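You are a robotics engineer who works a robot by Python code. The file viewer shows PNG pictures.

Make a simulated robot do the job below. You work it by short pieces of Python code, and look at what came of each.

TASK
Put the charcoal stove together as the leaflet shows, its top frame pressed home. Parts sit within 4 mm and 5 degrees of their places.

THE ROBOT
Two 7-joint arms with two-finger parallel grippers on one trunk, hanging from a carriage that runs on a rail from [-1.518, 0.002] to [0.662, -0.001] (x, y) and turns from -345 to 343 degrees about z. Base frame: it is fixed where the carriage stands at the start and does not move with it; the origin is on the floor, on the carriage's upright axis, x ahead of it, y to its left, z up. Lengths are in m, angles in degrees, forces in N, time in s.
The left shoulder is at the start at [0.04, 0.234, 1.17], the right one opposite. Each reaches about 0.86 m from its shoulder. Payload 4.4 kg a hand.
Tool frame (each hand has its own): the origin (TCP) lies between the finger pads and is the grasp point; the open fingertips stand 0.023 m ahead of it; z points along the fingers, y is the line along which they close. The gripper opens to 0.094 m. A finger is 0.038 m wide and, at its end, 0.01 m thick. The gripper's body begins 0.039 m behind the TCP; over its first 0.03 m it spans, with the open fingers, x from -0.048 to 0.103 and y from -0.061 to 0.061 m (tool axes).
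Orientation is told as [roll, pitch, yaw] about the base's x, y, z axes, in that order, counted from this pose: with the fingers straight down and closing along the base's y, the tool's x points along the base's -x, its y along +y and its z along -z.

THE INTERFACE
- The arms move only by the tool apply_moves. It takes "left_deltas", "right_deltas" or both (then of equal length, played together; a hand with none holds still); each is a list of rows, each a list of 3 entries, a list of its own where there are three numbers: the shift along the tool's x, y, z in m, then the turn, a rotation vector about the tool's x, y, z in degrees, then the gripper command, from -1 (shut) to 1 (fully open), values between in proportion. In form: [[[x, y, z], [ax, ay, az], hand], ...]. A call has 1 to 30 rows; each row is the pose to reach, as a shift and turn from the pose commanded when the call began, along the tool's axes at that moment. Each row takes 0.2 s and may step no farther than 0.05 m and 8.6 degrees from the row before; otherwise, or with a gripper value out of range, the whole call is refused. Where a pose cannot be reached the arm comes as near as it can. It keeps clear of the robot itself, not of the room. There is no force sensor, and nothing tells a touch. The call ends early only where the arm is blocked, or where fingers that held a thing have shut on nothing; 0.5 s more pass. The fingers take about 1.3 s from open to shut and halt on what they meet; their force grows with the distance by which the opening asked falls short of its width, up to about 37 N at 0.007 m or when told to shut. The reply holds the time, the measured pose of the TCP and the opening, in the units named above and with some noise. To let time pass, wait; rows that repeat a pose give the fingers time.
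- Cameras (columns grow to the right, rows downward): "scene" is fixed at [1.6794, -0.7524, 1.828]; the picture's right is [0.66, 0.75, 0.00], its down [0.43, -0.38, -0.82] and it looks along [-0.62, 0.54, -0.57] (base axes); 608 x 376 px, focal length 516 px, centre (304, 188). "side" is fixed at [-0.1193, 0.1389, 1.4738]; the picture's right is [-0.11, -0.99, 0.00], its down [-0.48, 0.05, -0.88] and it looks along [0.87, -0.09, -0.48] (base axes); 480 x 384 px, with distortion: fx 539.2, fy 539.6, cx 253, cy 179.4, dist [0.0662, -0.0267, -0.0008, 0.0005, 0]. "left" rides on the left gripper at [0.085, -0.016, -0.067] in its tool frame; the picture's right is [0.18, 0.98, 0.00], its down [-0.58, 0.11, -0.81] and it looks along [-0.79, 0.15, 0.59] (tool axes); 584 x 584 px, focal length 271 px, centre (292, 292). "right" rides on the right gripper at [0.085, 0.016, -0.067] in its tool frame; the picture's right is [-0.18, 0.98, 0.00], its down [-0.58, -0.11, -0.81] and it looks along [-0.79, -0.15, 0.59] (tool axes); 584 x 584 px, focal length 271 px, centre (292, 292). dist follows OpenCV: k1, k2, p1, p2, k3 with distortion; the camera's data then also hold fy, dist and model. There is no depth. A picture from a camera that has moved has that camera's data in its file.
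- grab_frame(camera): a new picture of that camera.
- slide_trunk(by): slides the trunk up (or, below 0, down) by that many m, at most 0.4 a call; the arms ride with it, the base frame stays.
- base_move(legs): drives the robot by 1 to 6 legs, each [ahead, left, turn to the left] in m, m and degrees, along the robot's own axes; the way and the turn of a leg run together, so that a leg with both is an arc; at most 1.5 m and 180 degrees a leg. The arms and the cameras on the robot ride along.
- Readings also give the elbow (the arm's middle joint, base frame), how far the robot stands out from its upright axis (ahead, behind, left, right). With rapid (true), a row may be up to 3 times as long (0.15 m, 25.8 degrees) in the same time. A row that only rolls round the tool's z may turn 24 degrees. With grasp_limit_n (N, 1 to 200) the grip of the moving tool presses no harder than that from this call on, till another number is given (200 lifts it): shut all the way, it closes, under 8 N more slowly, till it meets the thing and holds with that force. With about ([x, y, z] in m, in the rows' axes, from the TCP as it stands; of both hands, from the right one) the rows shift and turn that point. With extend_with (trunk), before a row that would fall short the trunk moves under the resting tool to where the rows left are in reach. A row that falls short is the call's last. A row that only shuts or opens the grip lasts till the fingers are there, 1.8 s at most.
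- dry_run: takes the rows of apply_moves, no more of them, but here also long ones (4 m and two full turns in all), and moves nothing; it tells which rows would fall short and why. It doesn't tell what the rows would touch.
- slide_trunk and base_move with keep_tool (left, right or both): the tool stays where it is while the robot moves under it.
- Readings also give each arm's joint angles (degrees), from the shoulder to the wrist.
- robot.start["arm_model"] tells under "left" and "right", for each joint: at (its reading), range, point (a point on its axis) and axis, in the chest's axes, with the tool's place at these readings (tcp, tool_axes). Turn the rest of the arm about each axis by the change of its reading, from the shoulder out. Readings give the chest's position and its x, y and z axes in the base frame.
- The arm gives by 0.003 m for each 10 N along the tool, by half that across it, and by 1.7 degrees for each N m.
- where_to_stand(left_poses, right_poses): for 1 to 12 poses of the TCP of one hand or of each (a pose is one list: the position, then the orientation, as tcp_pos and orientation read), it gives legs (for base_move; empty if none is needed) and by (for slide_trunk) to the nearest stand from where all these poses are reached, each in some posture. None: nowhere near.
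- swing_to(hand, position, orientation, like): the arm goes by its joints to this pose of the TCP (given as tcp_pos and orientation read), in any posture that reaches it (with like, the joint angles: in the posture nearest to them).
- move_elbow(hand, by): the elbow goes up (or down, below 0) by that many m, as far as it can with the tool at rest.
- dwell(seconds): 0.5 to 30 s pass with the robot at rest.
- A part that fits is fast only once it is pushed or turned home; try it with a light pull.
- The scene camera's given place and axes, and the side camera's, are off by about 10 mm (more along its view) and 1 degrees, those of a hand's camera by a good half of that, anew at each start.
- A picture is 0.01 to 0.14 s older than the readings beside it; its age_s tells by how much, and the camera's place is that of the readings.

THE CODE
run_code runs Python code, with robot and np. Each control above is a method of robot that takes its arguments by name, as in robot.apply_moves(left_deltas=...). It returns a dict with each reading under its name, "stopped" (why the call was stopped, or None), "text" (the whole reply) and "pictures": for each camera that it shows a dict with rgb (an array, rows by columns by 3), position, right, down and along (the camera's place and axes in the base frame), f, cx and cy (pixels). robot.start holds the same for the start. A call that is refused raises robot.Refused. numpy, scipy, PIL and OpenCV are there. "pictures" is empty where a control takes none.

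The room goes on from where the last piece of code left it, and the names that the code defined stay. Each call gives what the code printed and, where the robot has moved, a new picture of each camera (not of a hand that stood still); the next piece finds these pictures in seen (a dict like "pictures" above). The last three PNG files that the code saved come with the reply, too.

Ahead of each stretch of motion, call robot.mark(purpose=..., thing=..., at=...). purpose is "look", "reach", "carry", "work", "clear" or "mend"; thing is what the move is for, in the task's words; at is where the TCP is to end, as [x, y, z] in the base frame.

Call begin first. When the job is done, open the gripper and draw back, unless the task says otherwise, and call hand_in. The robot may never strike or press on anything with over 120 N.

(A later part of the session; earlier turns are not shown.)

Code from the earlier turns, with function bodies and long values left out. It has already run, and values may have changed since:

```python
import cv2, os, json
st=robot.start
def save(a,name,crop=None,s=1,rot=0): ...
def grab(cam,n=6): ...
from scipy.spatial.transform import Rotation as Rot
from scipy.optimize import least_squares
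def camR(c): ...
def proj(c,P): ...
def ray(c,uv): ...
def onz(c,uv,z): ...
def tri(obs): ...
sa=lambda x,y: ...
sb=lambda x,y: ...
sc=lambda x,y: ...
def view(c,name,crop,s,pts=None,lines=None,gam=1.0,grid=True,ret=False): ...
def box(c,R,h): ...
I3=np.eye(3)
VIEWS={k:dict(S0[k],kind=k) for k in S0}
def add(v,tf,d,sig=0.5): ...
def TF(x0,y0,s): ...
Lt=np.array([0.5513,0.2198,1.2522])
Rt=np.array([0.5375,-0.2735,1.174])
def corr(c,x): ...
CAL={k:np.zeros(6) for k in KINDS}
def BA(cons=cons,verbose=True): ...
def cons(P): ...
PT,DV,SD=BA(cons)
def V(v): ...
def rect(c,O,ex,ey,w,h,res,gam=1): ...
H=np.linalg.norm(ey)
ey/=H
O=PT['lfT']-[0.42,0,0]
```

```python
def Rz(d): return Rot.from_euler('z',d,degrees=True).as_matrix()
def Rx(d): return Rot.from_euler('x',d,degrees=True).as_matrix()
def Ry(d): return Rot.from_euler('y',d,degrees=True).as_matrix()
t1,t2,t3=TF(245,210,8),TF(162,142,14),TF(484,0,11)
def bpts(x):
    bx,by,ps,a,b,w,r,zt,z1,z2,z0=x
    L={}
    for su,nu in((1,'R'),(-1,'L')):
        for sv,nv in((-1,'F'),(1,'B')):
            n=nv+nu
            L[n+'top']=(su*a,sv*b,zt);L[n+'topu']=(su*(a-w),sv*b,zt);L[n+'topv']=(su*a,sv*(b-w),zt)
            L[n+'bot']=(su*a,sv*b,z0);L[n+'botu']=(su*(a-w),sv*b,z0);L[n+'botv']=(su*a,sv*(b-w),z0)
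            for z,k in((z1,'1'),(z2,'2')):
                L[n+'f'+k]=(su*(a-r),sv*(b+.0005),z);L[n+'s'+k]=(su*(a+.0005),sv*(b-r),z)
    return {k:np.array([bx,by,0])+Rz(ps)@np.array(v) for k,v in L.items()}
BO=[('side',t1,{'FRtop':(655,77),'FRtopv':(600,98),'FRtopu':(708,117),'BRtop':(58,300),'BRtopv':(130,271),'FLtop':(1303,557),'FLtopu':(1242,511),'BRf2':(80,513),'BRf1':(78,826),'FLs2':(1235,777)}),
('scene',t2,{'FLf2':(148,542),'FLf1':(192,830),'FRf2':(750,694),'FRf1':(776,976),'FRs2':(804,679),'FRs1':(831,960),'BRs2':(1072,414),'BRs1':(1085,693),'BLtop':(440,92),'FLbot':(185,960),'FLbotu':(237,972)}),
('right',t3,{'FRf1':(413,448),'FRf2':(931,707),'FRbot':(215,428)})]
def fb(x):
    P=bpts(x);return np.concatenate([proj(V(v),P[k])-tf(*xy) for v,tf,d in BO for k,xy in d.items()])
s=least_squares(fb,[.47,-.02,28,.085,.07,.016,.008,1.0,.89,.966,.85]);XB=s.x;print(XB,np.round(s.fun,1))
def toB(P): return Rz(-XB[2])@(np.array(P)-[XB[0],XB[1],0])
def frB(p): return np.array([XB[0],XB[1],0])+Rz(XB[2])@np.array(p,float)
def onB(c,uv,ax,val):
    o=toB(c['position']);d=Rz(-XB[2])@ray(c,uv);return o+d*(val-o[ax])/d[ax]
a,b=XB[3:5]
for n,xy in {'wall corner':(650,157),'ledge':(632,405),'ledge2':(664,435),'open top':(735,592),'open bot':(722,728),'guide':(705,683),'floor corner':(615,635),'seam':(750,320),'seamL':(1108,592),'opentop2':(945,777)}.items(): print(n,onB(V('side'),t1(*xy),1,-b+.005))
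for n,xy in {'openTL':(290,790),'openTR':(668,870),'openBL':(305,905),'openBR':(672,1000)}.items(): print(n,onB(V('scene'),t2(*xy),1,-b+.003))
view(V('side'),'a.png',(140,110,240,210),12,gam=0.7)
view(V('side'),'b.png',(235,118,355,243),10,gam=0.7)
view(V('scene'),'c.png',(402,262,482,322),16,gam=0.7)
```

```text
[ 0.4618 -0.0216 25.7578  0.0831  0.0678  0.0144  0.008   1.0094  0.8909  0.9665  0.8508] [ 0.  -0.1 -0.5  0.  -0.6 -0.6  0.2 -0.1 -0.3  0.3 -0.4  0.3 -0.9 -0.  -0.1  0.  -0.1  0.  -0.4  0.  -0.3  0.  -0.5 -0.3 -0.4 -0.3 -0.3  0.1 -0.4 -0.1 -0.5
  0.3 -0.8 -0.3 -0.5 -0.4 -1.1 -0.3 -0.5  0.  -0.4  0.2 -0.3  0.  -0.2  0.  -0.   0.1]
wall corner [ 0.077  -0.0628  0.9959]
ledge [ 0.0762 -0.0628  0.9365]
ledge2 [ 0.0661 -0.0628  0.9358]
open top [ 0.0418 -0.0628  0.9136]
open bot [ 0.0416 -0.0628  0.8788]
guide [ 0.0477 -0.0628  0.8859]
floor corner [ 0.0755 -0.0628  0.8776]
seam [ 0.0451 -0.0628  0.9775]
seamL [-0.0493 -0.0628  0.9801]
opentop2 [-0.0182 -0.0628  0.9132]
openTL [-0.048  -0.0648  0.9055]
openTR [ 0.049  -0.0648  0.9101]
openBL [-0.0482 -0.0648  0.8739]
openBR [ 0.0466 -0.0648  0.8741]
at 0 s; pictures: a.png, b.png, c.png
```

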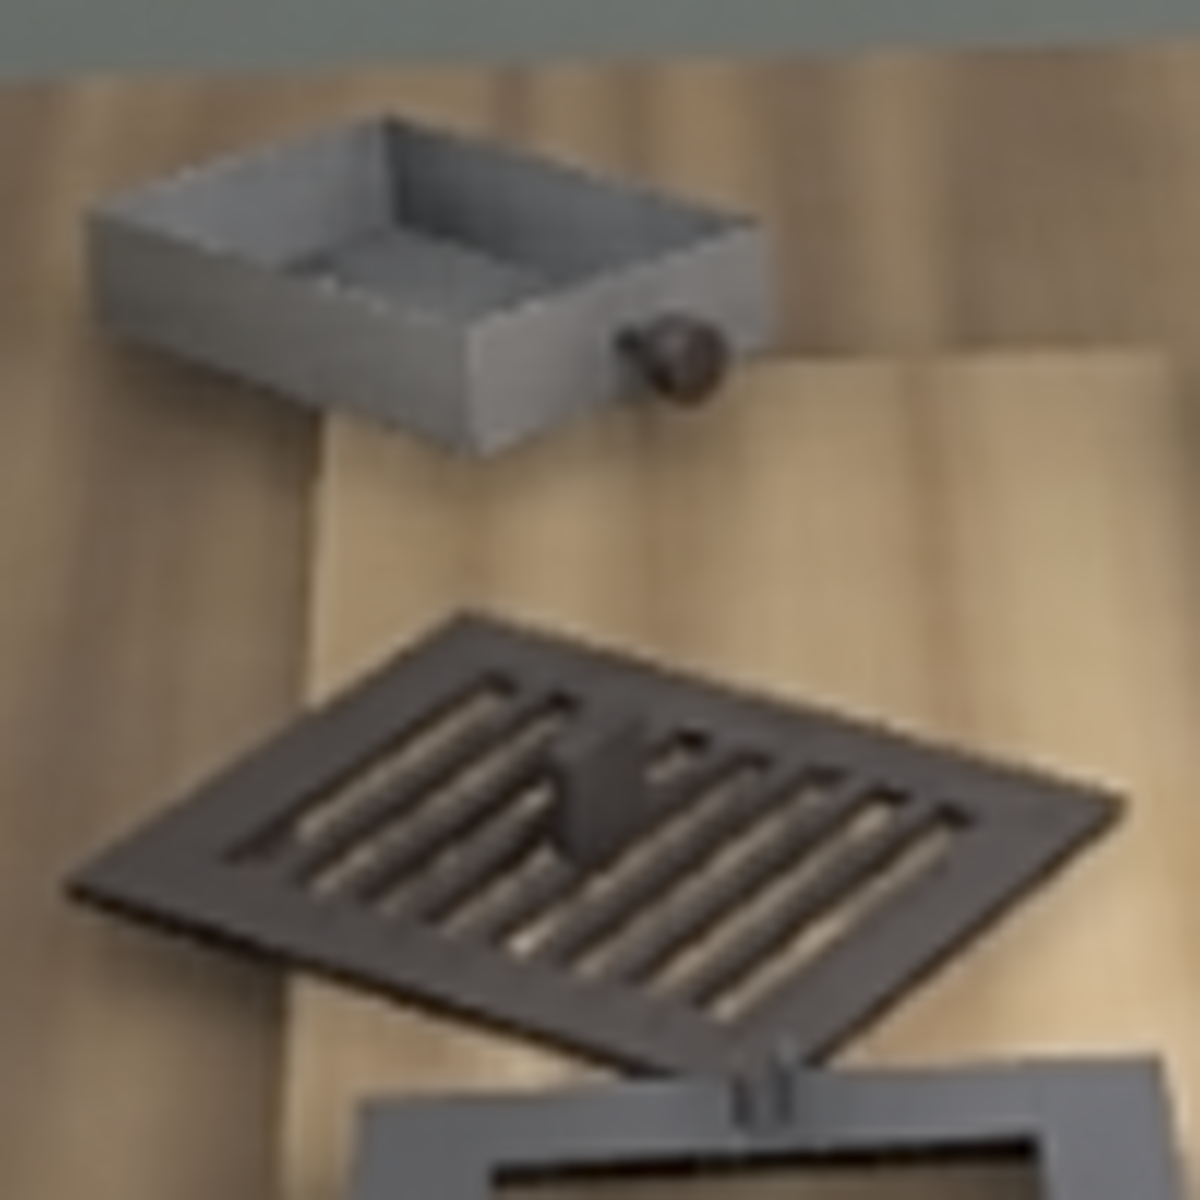

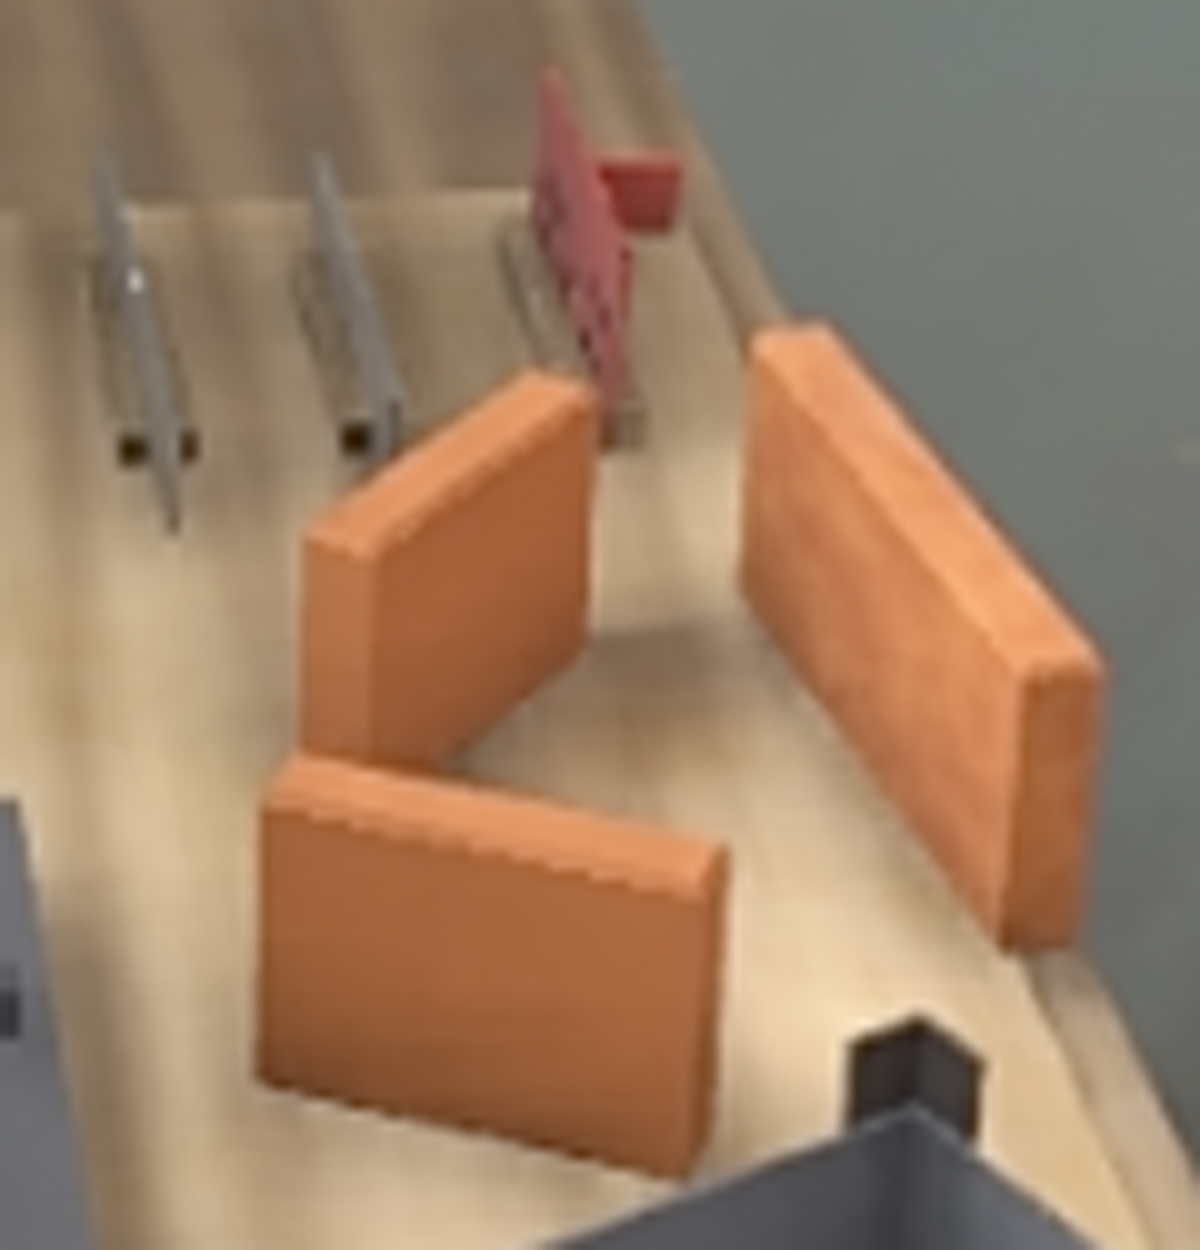

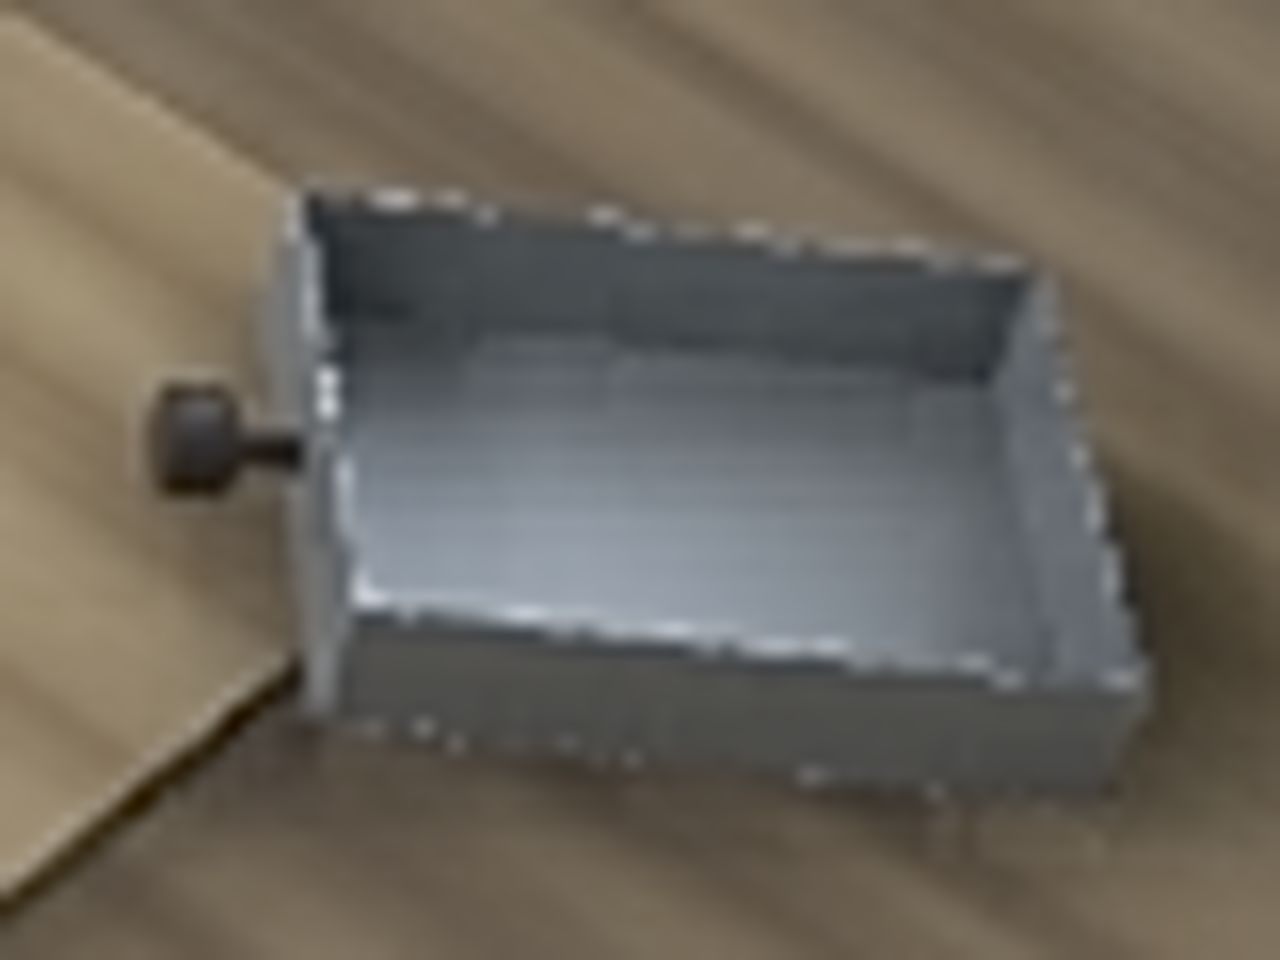

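```python
ta,tb,tc=TF(140,110,12),TF(235,118,10),TF(402,262,16)
sd,scn=V('side'),V('scene')
Q={}
for n,(p,q) in {'trFL':(ta(470,322),tc(298,188)),'trFR':(ta(772,222),tc(358,600)),'trBL':(ta(85,215),tc(1040,268)),'trBR':(ta(385,113),tc(1148,688)),'trFRb':(ta(775,335),tc(320,725)),'trFLb':(ta(475,462),tc(258,310)),'knob':(ta(684,358),tc(195,438)),
'L1a':(tb(1060,668),sa(580,812)),'L1b':(tb(788,327),sa(897,995)),
'S1a':(tb(280,778),sa(866,598)),'S1b':(tb(715,870),sa(648,630)),
'S2a':(tb(335,545),sa(975,740)),'S2b':(tb(565,377),sa(975,893)),
'doorFar':(tb(549,62),sb(412,735)),'doorNear':(tb(630,255),sb(170,543)),'tabTop':(tb(683,157),sb(235,675)),'tabBot':(tb(678,232),sb(238,712)),
'bar1Far':(tb(103,140),sb(688,663)),'bar1Near':(tb(175,465),sb(335,413)),'bar2Far':(tb(315,147),sb(549,722)),'bar2Near':(tb(397,398),sb(258,507)),
'finA':(ta(570,755),sb(523,175)),'finB':(ta(630,705),sb(533,210))}.items():
    Q[n],e=tri([(sd,np.array(p)),(scn,np.array(q))]);print(n,Q[n],e)
d=lambda a,b:(round(float(np.linalg.norm(Q[a]-Q[b])),4),round(float(np.degrees(np.arctan2(*(Q[b]-Q[a])[[1,0]]))),1))
for a,b in(('trFL','trFR'),('trBL','trBR'),('trFL','trBL'),('trFR','trBR'),('L1a','L1b'),('S1a','S1b'),('S2a','S2b'),('doorNear','doorFar'),('bar1Near','bar1Far'),('bar2Near','bar2Far')): print(a,b,d(a,b))
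im=rect(scn,[-0.1,0.55,0.85],[1,0,0],[0,-1,0],1.55,0.85,0.001).astype(np.uint8)
for x in np.arange(-0.1,1.45,.1): cv2.line(im,(int((x+.1)*1000),0),(int((x+.1)*1000),850),(0,255,0),1);cv2.putText(im,'%.1f'%x,(int((x+.1)*1000),845),0,.5,(255,255,0))
for y in np.arange(-.3,.55,.1): cv2.line(im,(0,int((.55-y)*1000)),(1550,int((.55-y)*1000)),(0,255,0),1);cv2.putText(im,'%.1f'%y,(0,int((.55-y)*1000)),0,.5,(255,255,0))
save(im,'a.png')
view(scn,'b.png',(305,272,395,347),14,gam=0.7)
view(scn,'c.png',(50,0,230,150),7,lines=box([0,0,1.1687],I3,[.094,.14,.14]))
```

```text
trFL [1.146  0.1917 0.8912] [array([0.1, 0.1]), array([ 0.1, -0.1])]
trFR [1.2062 0.1269 0.885 ] [array([-0.1, -0.1]), array([-0.1,  0.1])]
trBL [1.2341 0.2781 0.8806] [array([-0., -0.]), array([-0.,  0.])]
trBR [1.2961 0.2134 0.8758] [array([0.1, 0.1]), array([ 0.1, -0.1])]
trFRb [1.2048 0.1266 0.8574] [array([0.2, 0.2]), array([ 0.2, -0.2])]
trFLb [1.1422 0.1927 0.8603] [array([0.1, 0.1]), array([ 0.1, -0.1])]
knob [1.161  0.1475 0.8739] [array([0., 0.]), array([ 0., -0.])]
L1a [ 0.8098 -0.1388  0.9251] [array([0.1, 0. ]), array([ 0.1, -0. ])]
L1b [ 0.9646 -0.1154  0.9266] [array([0.1, 0. ]), array([ 0.1, -0. ])]
S1a [0.7824 0.0255 0.9267] [array([-0.6, -0.3]), array([-0.4,  0.2])]
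S1b [ 0.7401 -0.053   0.9265] [array([-0.3, -0.1]), array([-0.2,  0.1])]
S2a [0.8771 0.0008 0.9249] [array([-0.1, -0.1]), array([-0.1,  0.1])]
S2b [ 0.9441 -0.0601  0.9274] [array([-0.1, -0.1]), array([-0.1,  0.1])]
doorFar [ 1.1514 -0.0931  0.9112] [array([0.1, 0.1]), array([ 0.1, -0.1])]
doorNear [ 1.0356 -0.0929  0.9117] [array([0.1, 0.1]), array([ 0.1, -0.1])]
tabTop [ 1.0931 -0.1171  0.9098] [array([0.2, 0.1]), array([ 0.2, -0.1])]
tabBot [ 1.0928 -0.1158  0.89  ] [array([-0.2, -0.1]), array([-0.2,  0.1])]
bar1Far [1.1772 0.0208 0.8833] [array([-0.2, -0.1]), array([-0.2,  0.1])]
bar1Near [1.0048 0.0216 0.8783] [array([-0.5, -0.3]), array([-0.5,  0.3])]
bar2Far [ 1.1633 -0.0346  0.8843] [array([0.3, 0.2]), array([ 0.3, -0.2])]
bar2Near [ 1.0234 -0.0356  0.8824] [array([0.2, 0.1]), array([ 0.2, -0.1])]
finA [0.9644 0.1731 0.8862] [array([-0.3, -0.2]), array([-0.2,  0.2])]
finB [0.9816 0.1608 0.8863] [array([0., 0.]), array([ 0., -0.])]
trFL trFR (0.0886, -47.1)
trBL trBR (0.0897, -46.2)
trFL trBL (0.1238, 44.5)
trFR trBR (0.1251, 43.9)
L1a L1b (0.1566, 8.6)
S1a S1b (0.0892, -118.4)
S2a S2b (0.0905, -42.2)
doorNear doorFar (0.1158, -0.1)
bar1Near bar1Far (0.1724, -0.3)
bar2Near bar2Far (0.1398, 0.4)
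at 0 s; pictures: a.png, b.png, c.png
```

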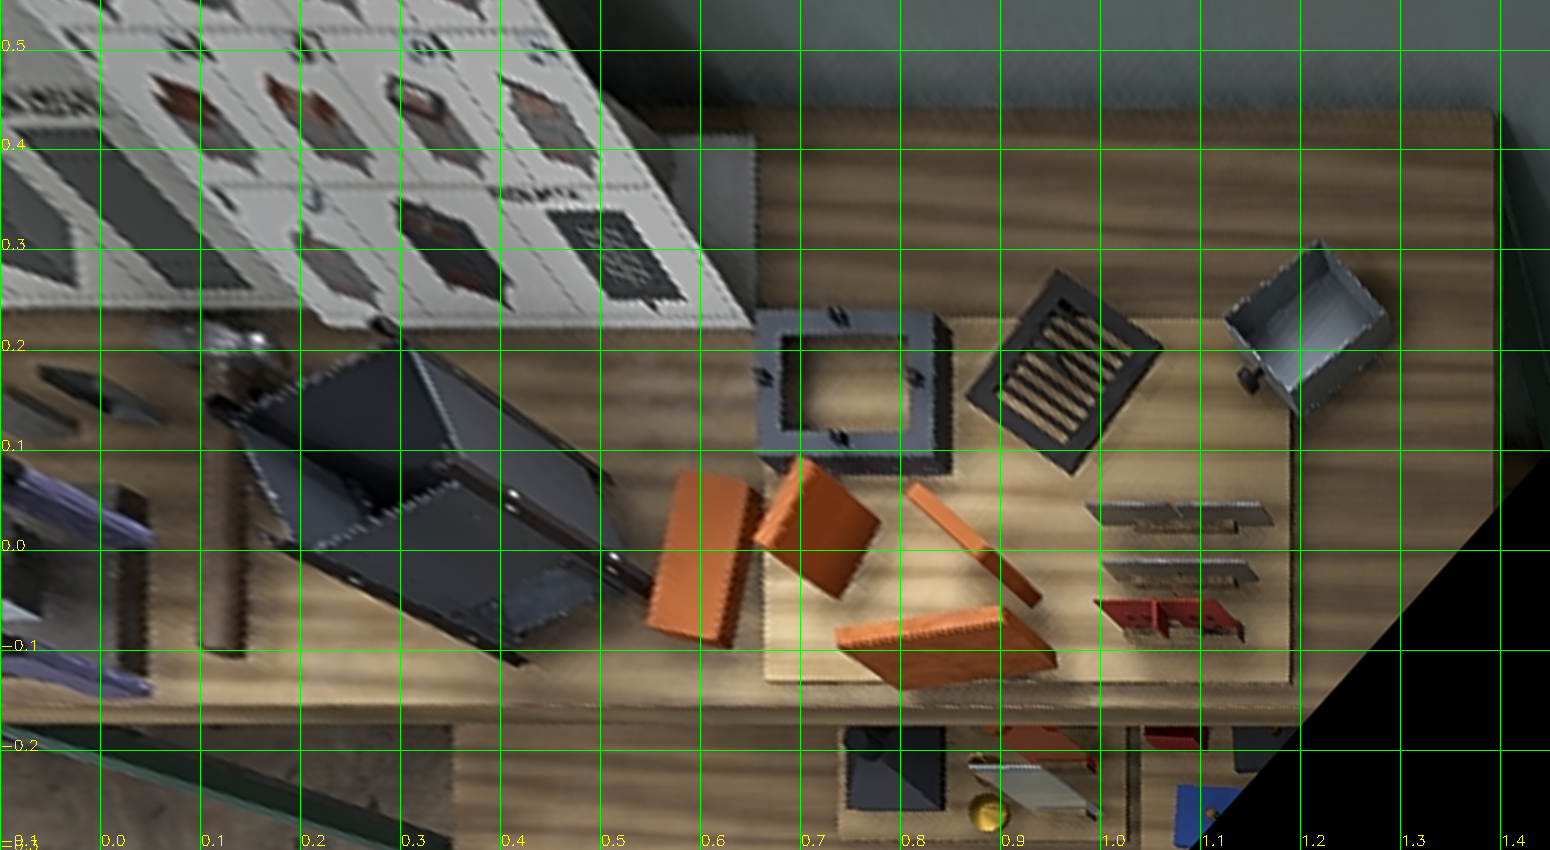

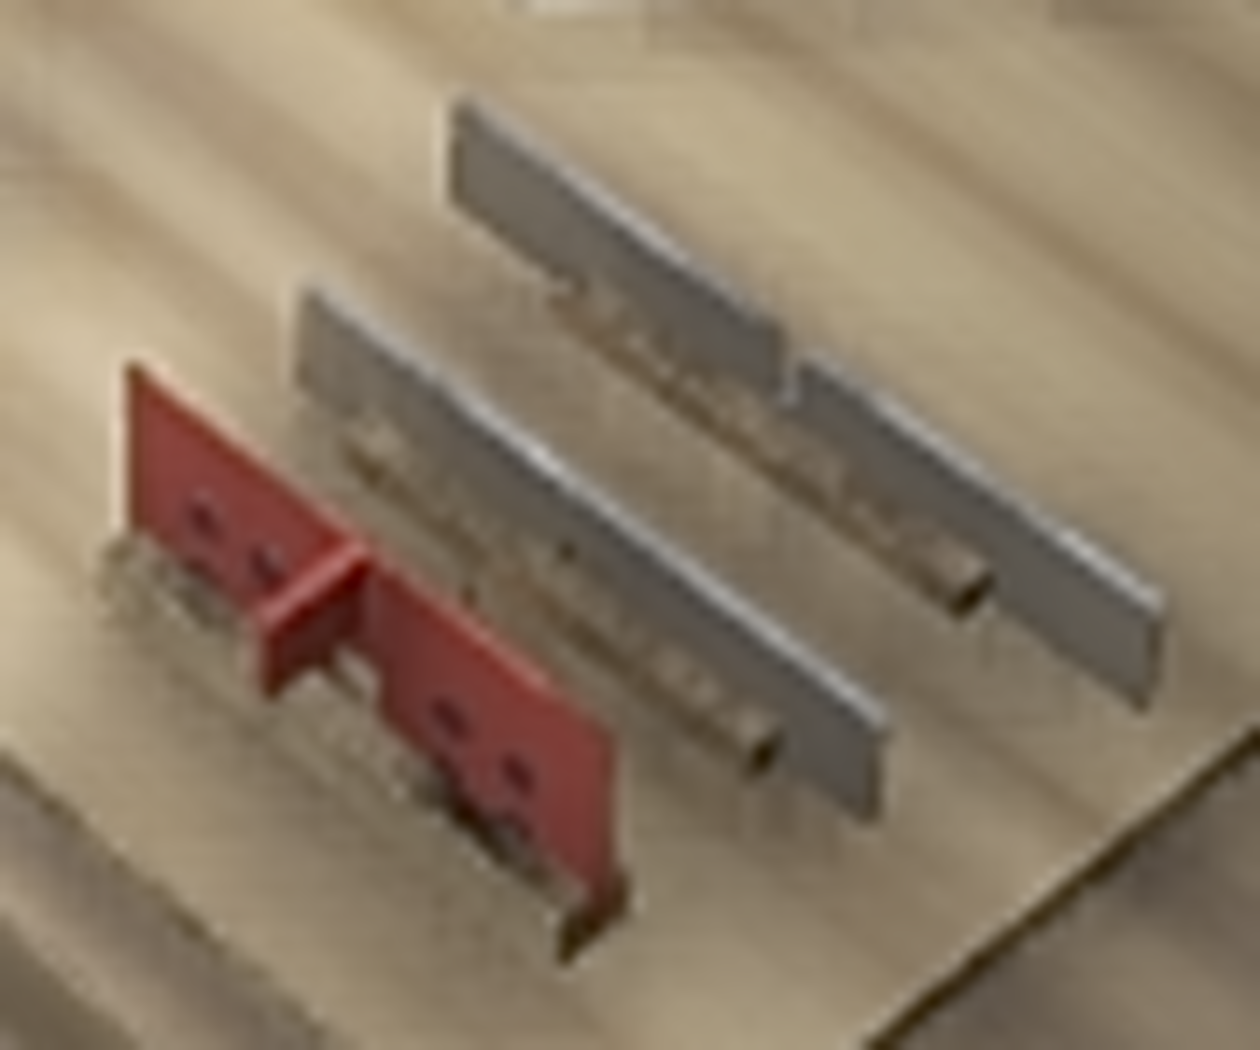

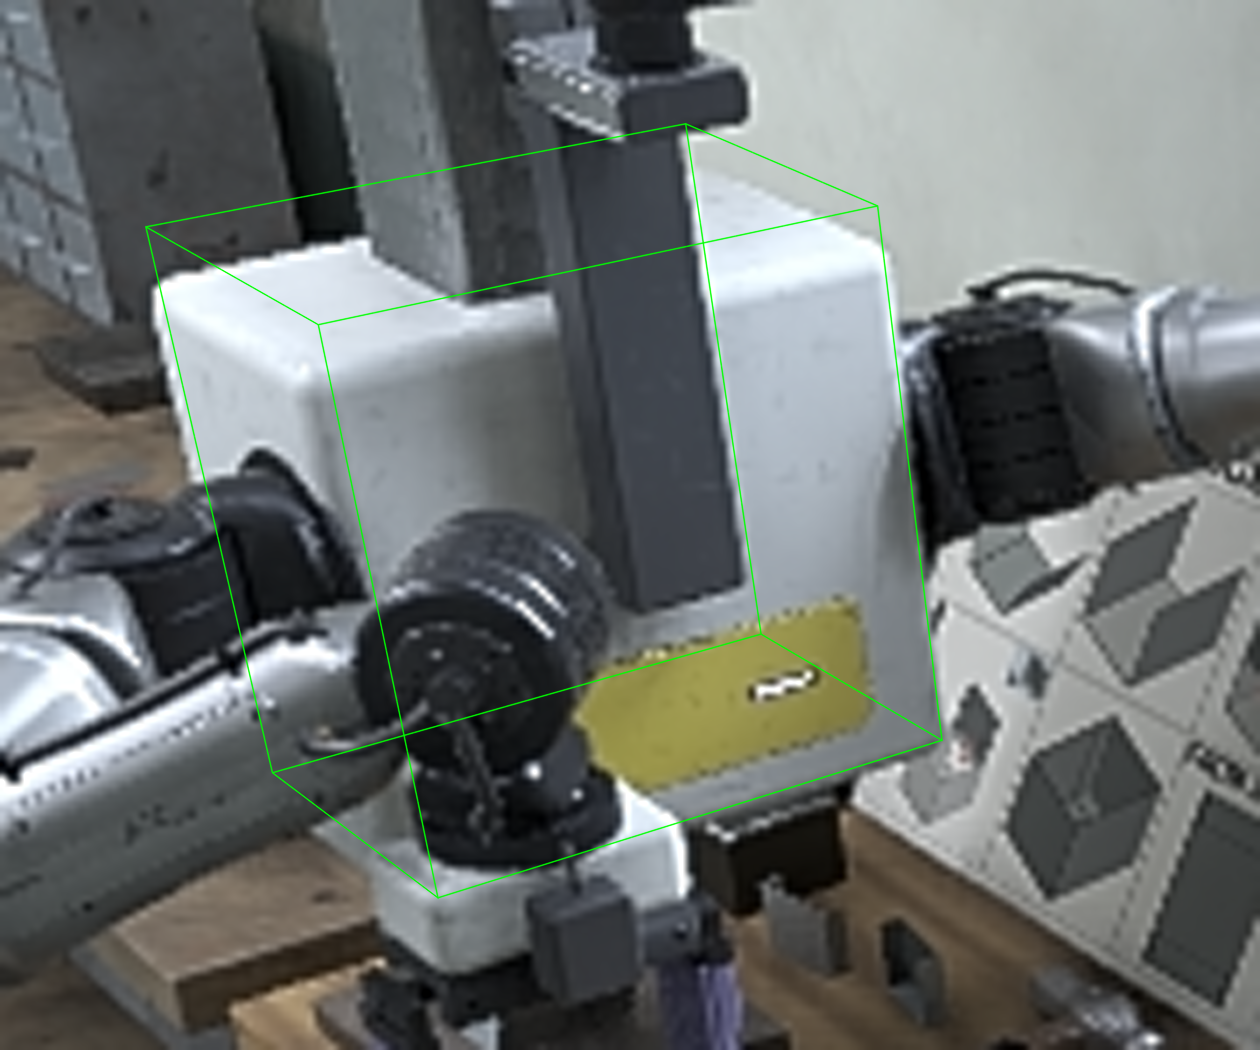

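```python
AM=st['arm_model']
def fk(h,q):
    m=AM[h];R=np.eye(3);t=np.zeros(3);pts=[]
    for i in range(7):
        p=np.array(m['point'][i]);a=np.array(m['axis'][i]);a=a/np.linalg.norm(a)
        pts.append(R@p+t)
        Ri=Rot.from_rotvec(a*np.radians(q[i]-m['at'][i])).as_matrix()
        t=R@(p-Ri@p)+t;R=R@Ri
    return R@np.array(m['tcp'])+t,R@np.array(m['tool_axes']).T,np.array(pts)
R0=np.diag([-1.,1,-1])
def ori2R(o): return Rot.from_euler('xyz',o,degrees=True).as_matrix()@R0
def R2ori(R): return Rot.from_matrix(R@R0.T).as_euler('xyz',degrees=True)
def ony(c,uv,y):
    d=ray(c,uv); return c['position']+d*(y-c['position'][1])/d[1]
print('recess corner front',tri([(scn,np.array([503,183.])),(sd,np.array([57,58.]))]))
for y in(.46,.5): print([ony(scn,uv,y) for uv in((503,183),(553,5),(400,142),(340,118))])
for y in(.55,.6,.65): print([ony(scn,uv,y) for uv in((500,162),(541,5),(400,125))])
view(scn,'a.png',(280,0,608,230),4)
view(sd,'b.png',(0,0,160,200),6)
r=robot.dry_run(right_deltas=[[[0,0,0.05],[0,0,0],1]]);print(r)
```

```text
recess corner front (array([1.1866, 0.4617, 1.0851]), [array([ 0.8, -1.1]), array([1.1, 1.3])])
[array([1.1861, 0.46  , 1.082 ]), array([1.1904, 0.46  , 1.5484]), array([0.8375, 0.46  , 1.0659]), array([0.5782, 0.46  , 1.0544])]
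[array([1.1697, 0.5   , 1.0571]), array([1.1742, 0.5   , 1.5391]), array([0.8095, 0.5   , 1.0405]), array([0.5416, 0.5   , 1.0286])]
[array([1.125 , 0.55  , 1.0858]), array([1.1258, 0.55  , 1.5222]), array([0.7656, 0.55  , 1.0686])]
[array([1.1036, 0.6   , 1.057 ]), array([1.1045, 0.6   , 1.5104]), array([0.7303, 0.6   , 1.0392])]
[array([1.0822, 0.65  , 1.0283]), array([1.0831, 0.65  , 1.4986]), array([0.6949, 0.65  , 1.0098])]
{'stopped': None, 'text': 'every row is in reach', 'every row is in reach': '', 'pictures': {}}
at 0 s; pictures: scene, side, a.png, b.png
```

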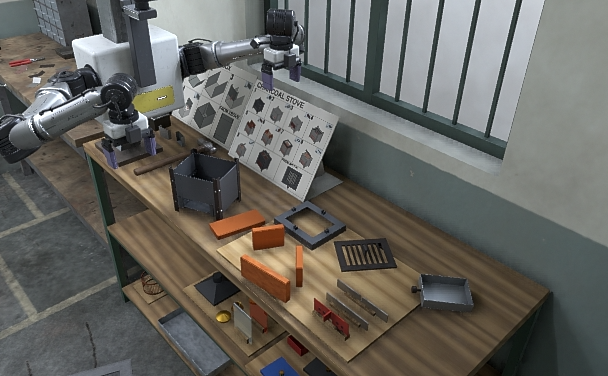

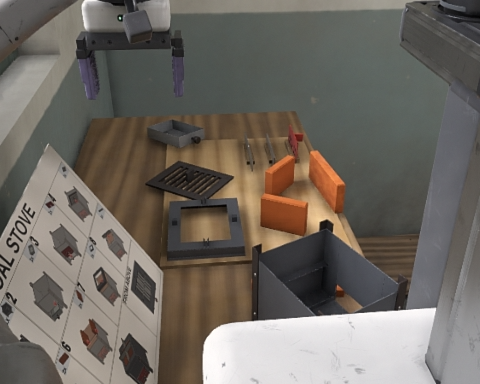

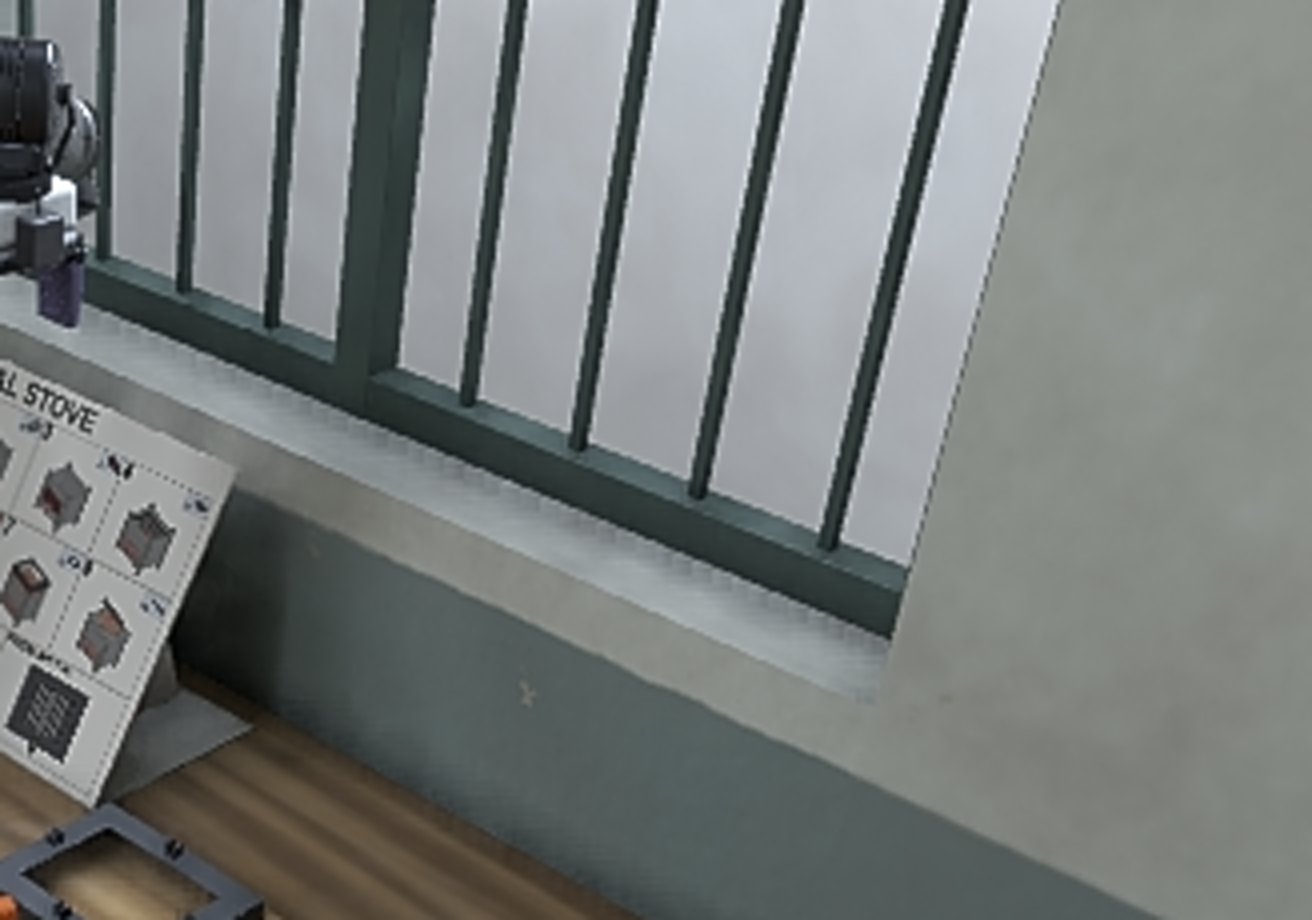

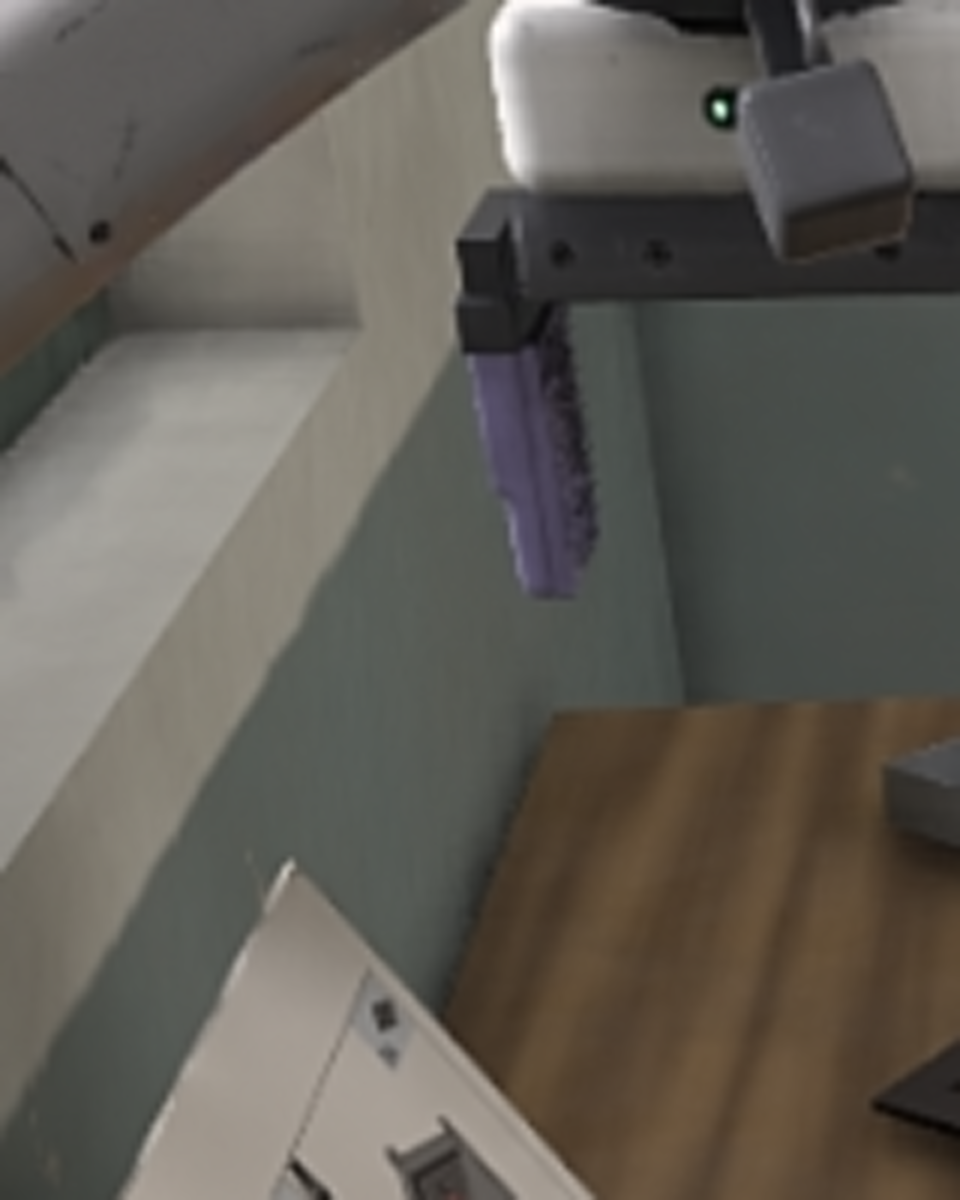

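```python
def G(yaw,tilt=0,roll=0): return Rz(yaw)@Ry(-tilt)@Rx(roll)@R0   # tilt>0: fingers point ahead, wrist leans to the camera side
def ik(h,p,R,q0=None,w=0.002):
    rg=np.array(AM[h]['range']);q0=np.array(AM[h]['at'] if q0 is None else q0,float);q0=np.clip(q0,rg[:,0]+.5,rg[:,1]-.5)
    def f(q,w):
        a,B,_=fk(h,q);return np.r_[(a-p)*100,Rot.from_matrix(B@R.T).as_rotvec()*20,w*(q-q0)]
    s=least_squares(f,q0,bounds=(rg[:,0],rg[:,1]),args=(w,),max_nfev=60)
    return s.x,float(np.linalg.norm(s.fun[:6]))
PSI=XB[2]
def chk(h,p,R,bx,cz,q0=None,tag=''):
    o=np.array([bx,0,cz]);q,e=ik(h,np.array(p)-o,R,q0);el=fk(h,q)[2][3]+o
    print(tag,bx,cz,np.round(q),'err %.2f'%e,'elbow',np.round(el,2));return q
for cz in(1.25,1.32):
    for bx in(.62,.66): chk('right',[1.16,.147,.885],G(44,25),bx,cz,tag='tray');chk('right',[1.16,.147,.885],G(44,0),bx,cz,tag='tray0')
    for bx in(0.05,.15,.25):
        chk('right',frB([0,-.229,.905]),G(PSI+90,25),bx,cz,tag='pre');chk('right',frB([0,-.087,.905]),G(PSI+90,25),bx,cz,tag='home')
        chk('right',frB([0,0,1.1]),G(PSI),bx,cz,tag='top')
print(robot.where_to_stand(right_poses=[[1.16,.147,.885]+list(R2ori(G(44,25)))])['text'])
```

```text
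tray 0.62 1.25 [ 64.  -0. -90.  73.  51. -61.  35.] err 0.00 elbow [ 1.   -0.2   1.09]
tray0 0.62 1.25 [ 68. -12. -90.  50.  71. -80.  20.] err 0.00 elbow [ 0.99 -0.13  1.12]
tray 0.66 1.25 [ 63.   2. -91.  81.  47. -65.  42.] err 0.00 elbow [ 1.03 -0.21  1.08]
tray0 0.66 1.25 [ 67.  -8. -91.  63.  69. -82.  29.] err 0.00 elbow [ 1.04 -0.15  1.11]
pre 0.05 1.25 [ 56.  46. -71.  90.  91. -78. -78.] err 0.00 elbow [ 0.33 -0.48  1.1 ]
home 0.05 1.25 [ 57.  38. -78. 103.  84. -72. -56.] err 0.00 elbow [ 0.36 -0.44  1.08]
top 0.05 1.25 [  79.   21.  -76.  115.   85. -103.   67.] err 0.00 elbow [ 0.45 -0.34  1.19]
pre 0.15 1.25 [ 54.  57. -77. 111.  89. -70. -68.] err 0.00 elbow [ 0.38 -0.53  1.12]
home 0.15 1.25 [ 57.  44. -86. 121.  76. -67. -42.] err 0.00 elbow [ 0.43 -0.47  1.09]
top 0.15 1.25 [  78.   19.  -77.  132.   88. -104.   86.] err 0.00 elbow [ 0.55 -0.33  1.18]
pre 0.25 1.25 [ 54.  66. -87. 128.  81. -61. -58.] err 0.00 elbow [ 0.44 -0.56  1.15]
home 0.25 1.25 [ 56.  47. -96. 137.  62. -64. -26.] err 0.00 elbow [ 0.52 -0.49  1.09]
top 0.25 1.25 [  81.   10.  -81.  144.   92. -102.  107.] err 0.46 elbow [ 0.66 -0.27  1.2 ]
tray 0.62 1.32 [ 59.  -3. -93.  63.  49. -53.  32.] err 0.00 elbow [ 0.98 -0.18  1.13]
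tray0 0.62 1.32 [ 62. -17. -93.  36.  69. -72.  13.] err 0.00 elbow [ 0.97 -0.09  1.16]
tray 0.66 1.32 [ 58.  -0. -94.  72.  44. -57.  40.] err 0.00 elbow [ 1.02 -0.2   1.12]
tray0 0.66 1.32 [ 61. -11. -94.  52.  66. -75.  24.] err 0.00 elbow [ 1.02 -0.13  1.15]
pre 0.05 1.32 [ 52.  42. -73.  82.  89. -72. -84.] err 0.00 elbow [ 0.33 -0.46  1.14]
home 0.05 1.32 [ 53.  35. -82.  95.  81. -66. -62.] err 0.00 elbow [ 0.35 -0.43  1.13]
top 0.05 1.32 [ 72.  22. -80. 115.  76. -99.  65.] err 0.00 elbow [ 0.43 -0.34  1.22]
pre 0.15 1.32 [ 49.  53. -81. 103.  86. -64. -73.] err 0.00 elbow [ 0.38 -0.52  1.16]
home 0.15 1.32 [ 53.  42. -92. 113.  72. -59. -47.] err 0.00 elbow [ 0.43 -0.46  1.14]
top 0.15 1.32 [  69.   20.  -82.  131.   75. -103.   82.] err 0.00 elbow [ 0.53 -0.33  1.2 ]
pre 0.25 1.32 [ 50.  62. -92. 120.  77. -54. -61.] err 0.00 elbow [ 0.45 -0.55  1.19]
home 0.25 1.32 [  53.   45. -103.  128.   56.  -56.  -29.] err 0.00 elbow [ 0.52 -0.48  1.14]
top 0.25 1.32 [  65.   13.  -85.  144.   74. -109.  102.] err 0.01 elbow [ 0.63 -0.29  1.17]
legs: [[0.6593, -0.0009, 0.0], [0.0, 0.0, 15.0]]
by: 0.1
at 0 s; pictures: scene, side
```

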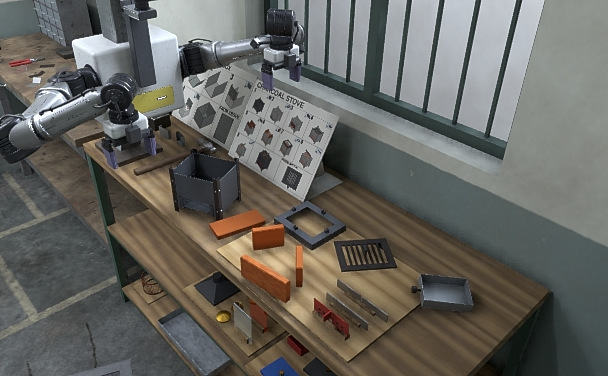

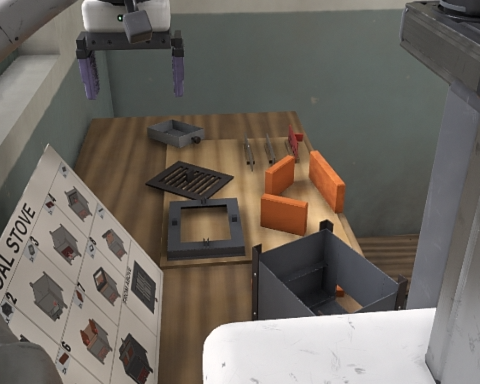

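```python
LOG=[]
CMD={'left':[Lt.copy(),G(0)],'right':[Rt.copy(),G(0)]};WGT={'left':2,'right':2};GRIP={'left':1.,'right':1.}
def g_(gap): return float(np.clip(gap/0.094*2-1,-1,1))
def meas(r,h): return np.array(r[h+'_tcp_pos']),ori2R(r[h+'_orientation'])
def fuse(r,h,wmax=4):
    p,R=meas(r,h);k=1/(WGT[h]+1)
    CMD[h][0]=CMD[h][0]+k*(p-CMD[h][0]);CMD[h][1]=Rot.from_rotvec(k*Rot.from_matrix(R@CMD[h][1].T).as_rotvec()).as_matrix()@CMD[h][1];WGT[h]=min(WGT[h]+1,wmax)
def rep(r,hs=('right',)):
    global LAST;LAST=r;LOG.append({k:v for k,v in r.items() if k!='pictures'})
    print('t',r['time'],'stopped',r['stopped'],'base',r['robot x, y, heading'],'chest',r['chest position'])
    if r['stopped']: print(r['text'])
    for h in hs:
        p,R=meas(r,h)
        print(' ',h,p,r[h+'_orientation'],'gap',r[h+'_finger_gap'],'dmm',np.round((p-CMD[h][0])*1000,1),'ddeg',np.round(Rot.from_matrix(R@CMD[h][1].T).as_rotvec(degrees=True),2),'\n    q',r[h+'_joint angles'],'elb',r[h+'_elbow'])
def snap(tag,cams=('right',),n=5):
    for c in cams:
        VIEWS[c[0]+tag if c in('left','right') else c+tag]=dict(grab(c,n),kind=c,log=len(LOG)-1,cmd=[x.copy() for x in CMD[c]] if c in CMD else None)
def trunk(by):
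    r=robot.slide_trunk(by=by)
    for h in CMD: CMD[h][0]=CMD[h][0]+[0,0,by]
    rep(r,('left','right'))
    for h in CMD: WGT[h]=1;fuse(r,h)
    return r
def base(x):
    dx=x-LAST['chest position'][0];r=robot.base_move(legs=[[float(dx),0,0]])
    for h in CMD: CMD[h][0]=CMD[h][0]+[dx,0,0]
    rep(r,('left','right'))
    for h in CMD: WGT[h]=0;fuse(r,h)
    return r
robot.mark(purpose='reach',thing='ash tray',at=[1.16,0.147,0.885])
r=trunk(0.13);snap('1',('left','right','scene','side'))
r=base(0.64);snap('2',('left','right','scene','side'));print(r['text'])
for v in('l1','r1','l2','r2'):
    c=VIEWS[v];p,R=meas(LOG[c['log']],c['kind']);print(v,R.T@(c['position']-p),(camR(c)@R)[2])
```

```text
t 2.2 stopped None base [-0.0019, -0.0009, -0.2] chest [-0.0, -0.0011, 1.3006]
  left [0.5504 0.2191 1.3815] [0.0, -0.1, -0.1] gap 0.0941 dmm [-0.9 -0.7 -0.7] ddeg [-0.  -0.1 -0.1] 
    q [106.7, 35.8, -75.7, 82.9, 101.6, -115.2, 51.5] elb [0.3451, 0.4298, 1.4002]
  right [ 0.5371 -0.2737  1.3044] [0.0, 0.1, 0.1] gap 0.0942 dmm [-0.4 -0.2  0.4] ddeg [-0.   0.1  0.1] 
    q [92.8, 45.0, -66.8, 93.6, 93.9, -115.1, 49.9] elb [0.3247, -0.4788, 1.3252]
t 5.8 stopped None base [0.6319, -0.003, -0.1] chest [0.6341, -0.0017, 1.3004]
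  left [1.1844 0.2192 1.3827] [0.0, -0.1, 0.0] gap 0.0941 dmm [-6.5 -0.2  0.9] ddeg [-0.   -0.05  0.05] 
    q [106.8, 35.8, -75.7, 82.9, 101.7, -115.2, 51.5] elb [0.9777, 0.4265, 1.3997]
  right [ 1.1706 -0.2743  1.3042] [0.0, 0.1, 0.2] gap 0.0942 dmm [-6.7 -0.7  0. ] ddeg [-0.    0.05  0.15] 
    q [92.9, 45.0, -66.8, 93.6, 94.0, -115.1, 49.9] elb [0.9571, -0.4807, 1.326]
time: 5.8
left_tcp_pos: [1.1844, 0.2192, 1.3827]
left_orientation: [0.0, -0.1, 0.0]
left_finger_gap: 0.0941
left_joint angles: [106.8, 35.8, -75.7, 82.9, 101.7, -115.2, 51.5]
left_elbow: [0.9777, 0.4265, 1.3997]
right_tcp_pos: [1.1706, -0.2743, 1.3042]
right_orientation: [0.0, 0.1, 0.2]
right_finger_gap: 0.0942
right_joint angles: [92.9, 45.0, -66.8, 93.6, 94.0, -115.1, 49.9]
right_elbow: [0.9571, -0.4807, 1.326]
trunk travel left (down, up): [-0.438, 0.332]
robot x, y, heading: [0.6319, -0.003, -0.1]
stands out: [0.606, 0.094, 0.507, 0.56]
chest position: [0.6341, -0.0017, 1.3004]
chest axes: [[1.0, 0.0015, -0.0005], [-0.0015, 1.0, -0.0002], [0.0005, 0.0002, 1.0]]
l1 [ 0.0826 -0.0163 -0.0677] [-0.791   0.1493  0.5934]
r1 [ 0.0835  0.0163 -0.0689] [-0.7915 -0.15    0.5924]
l2 [ 0.0829 -0.0152 -0.0667] [-0.791   0.1495  0.5933]
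r2 [ 0.0827  0.0165 -0.0676] [-0.7914 -0.1507  0.5924]
at 6 s; pictures: scene, right, left, side
```

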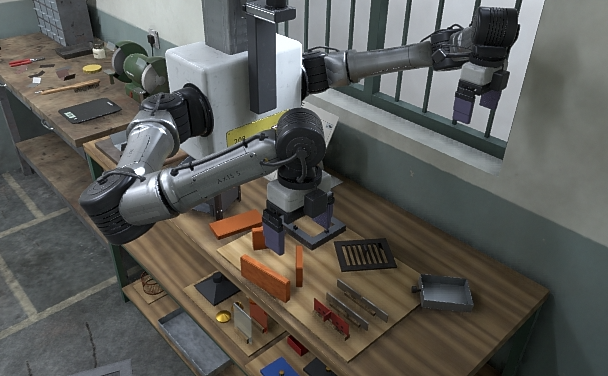

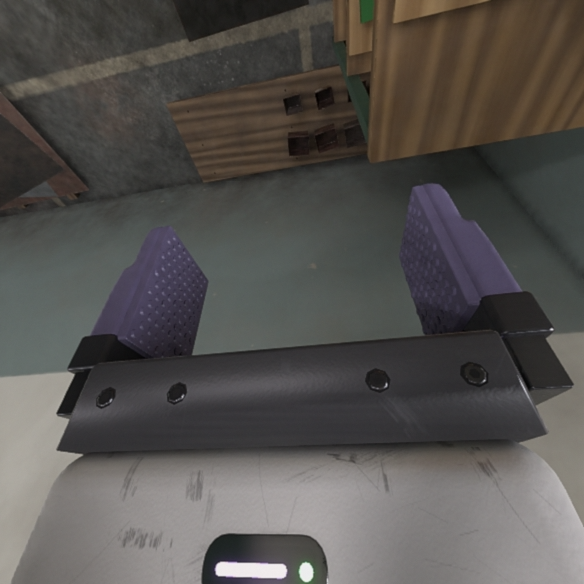

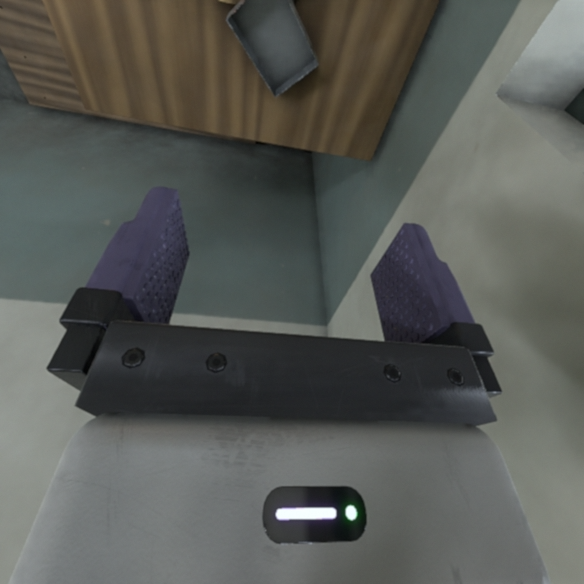

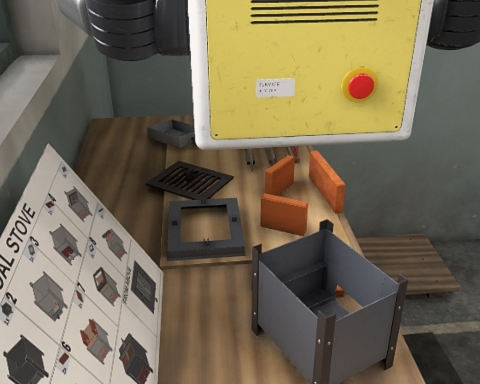

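```python
for v in('left','l1','l2','right','r1','r2'): print(v,VIEWS[v]['position'],VIEWS[v]['along'],VIEWS[v]['right'])
view(VIEWS['r2'],'a.png',(40,210,240,470),6,gam=0.6)
view(VIEWS['r2'],'b.png',(355,170,584,450),5.5,gam=0.6)
view(VIEWS['side2'],'c.png',(245,214,415,384),8,gam=0.6)
```

```text
left [0.4679 0.2041 1.3183] [ 0.7926  0.1466 -0.5919] [-0.1836  0.983  -0.0023]
l1 [0.4677 0.2029 1.4491] [ 0.7922  0.148  -0.592 ] [-0.1841  0.9829 -0.0008]
l2 [1.1014 0.204  1.4493] [ 0.792   0.1495 -0.5919] [-0.1848  0.9828  0.0009]
right [ 0.4536 -0.2582  1.244 ] [ 0.7917 -0.1495 -0.5922] [ 0.1844  0.9828 -0.0015]
r1 [ 0.4537 -0.2575  1.3734] [ 0.7908 -0.1486 -0.5938] [ 0.1835  0.983  -0.0016]
r2 [ 1.088  -0.2581  1.3719] [ 0.7909 -0.1479 -0.5938] [ 0.1819  0.9833 -0.0028]
at 6 s; pictures: a.png, b.png, c.png
```

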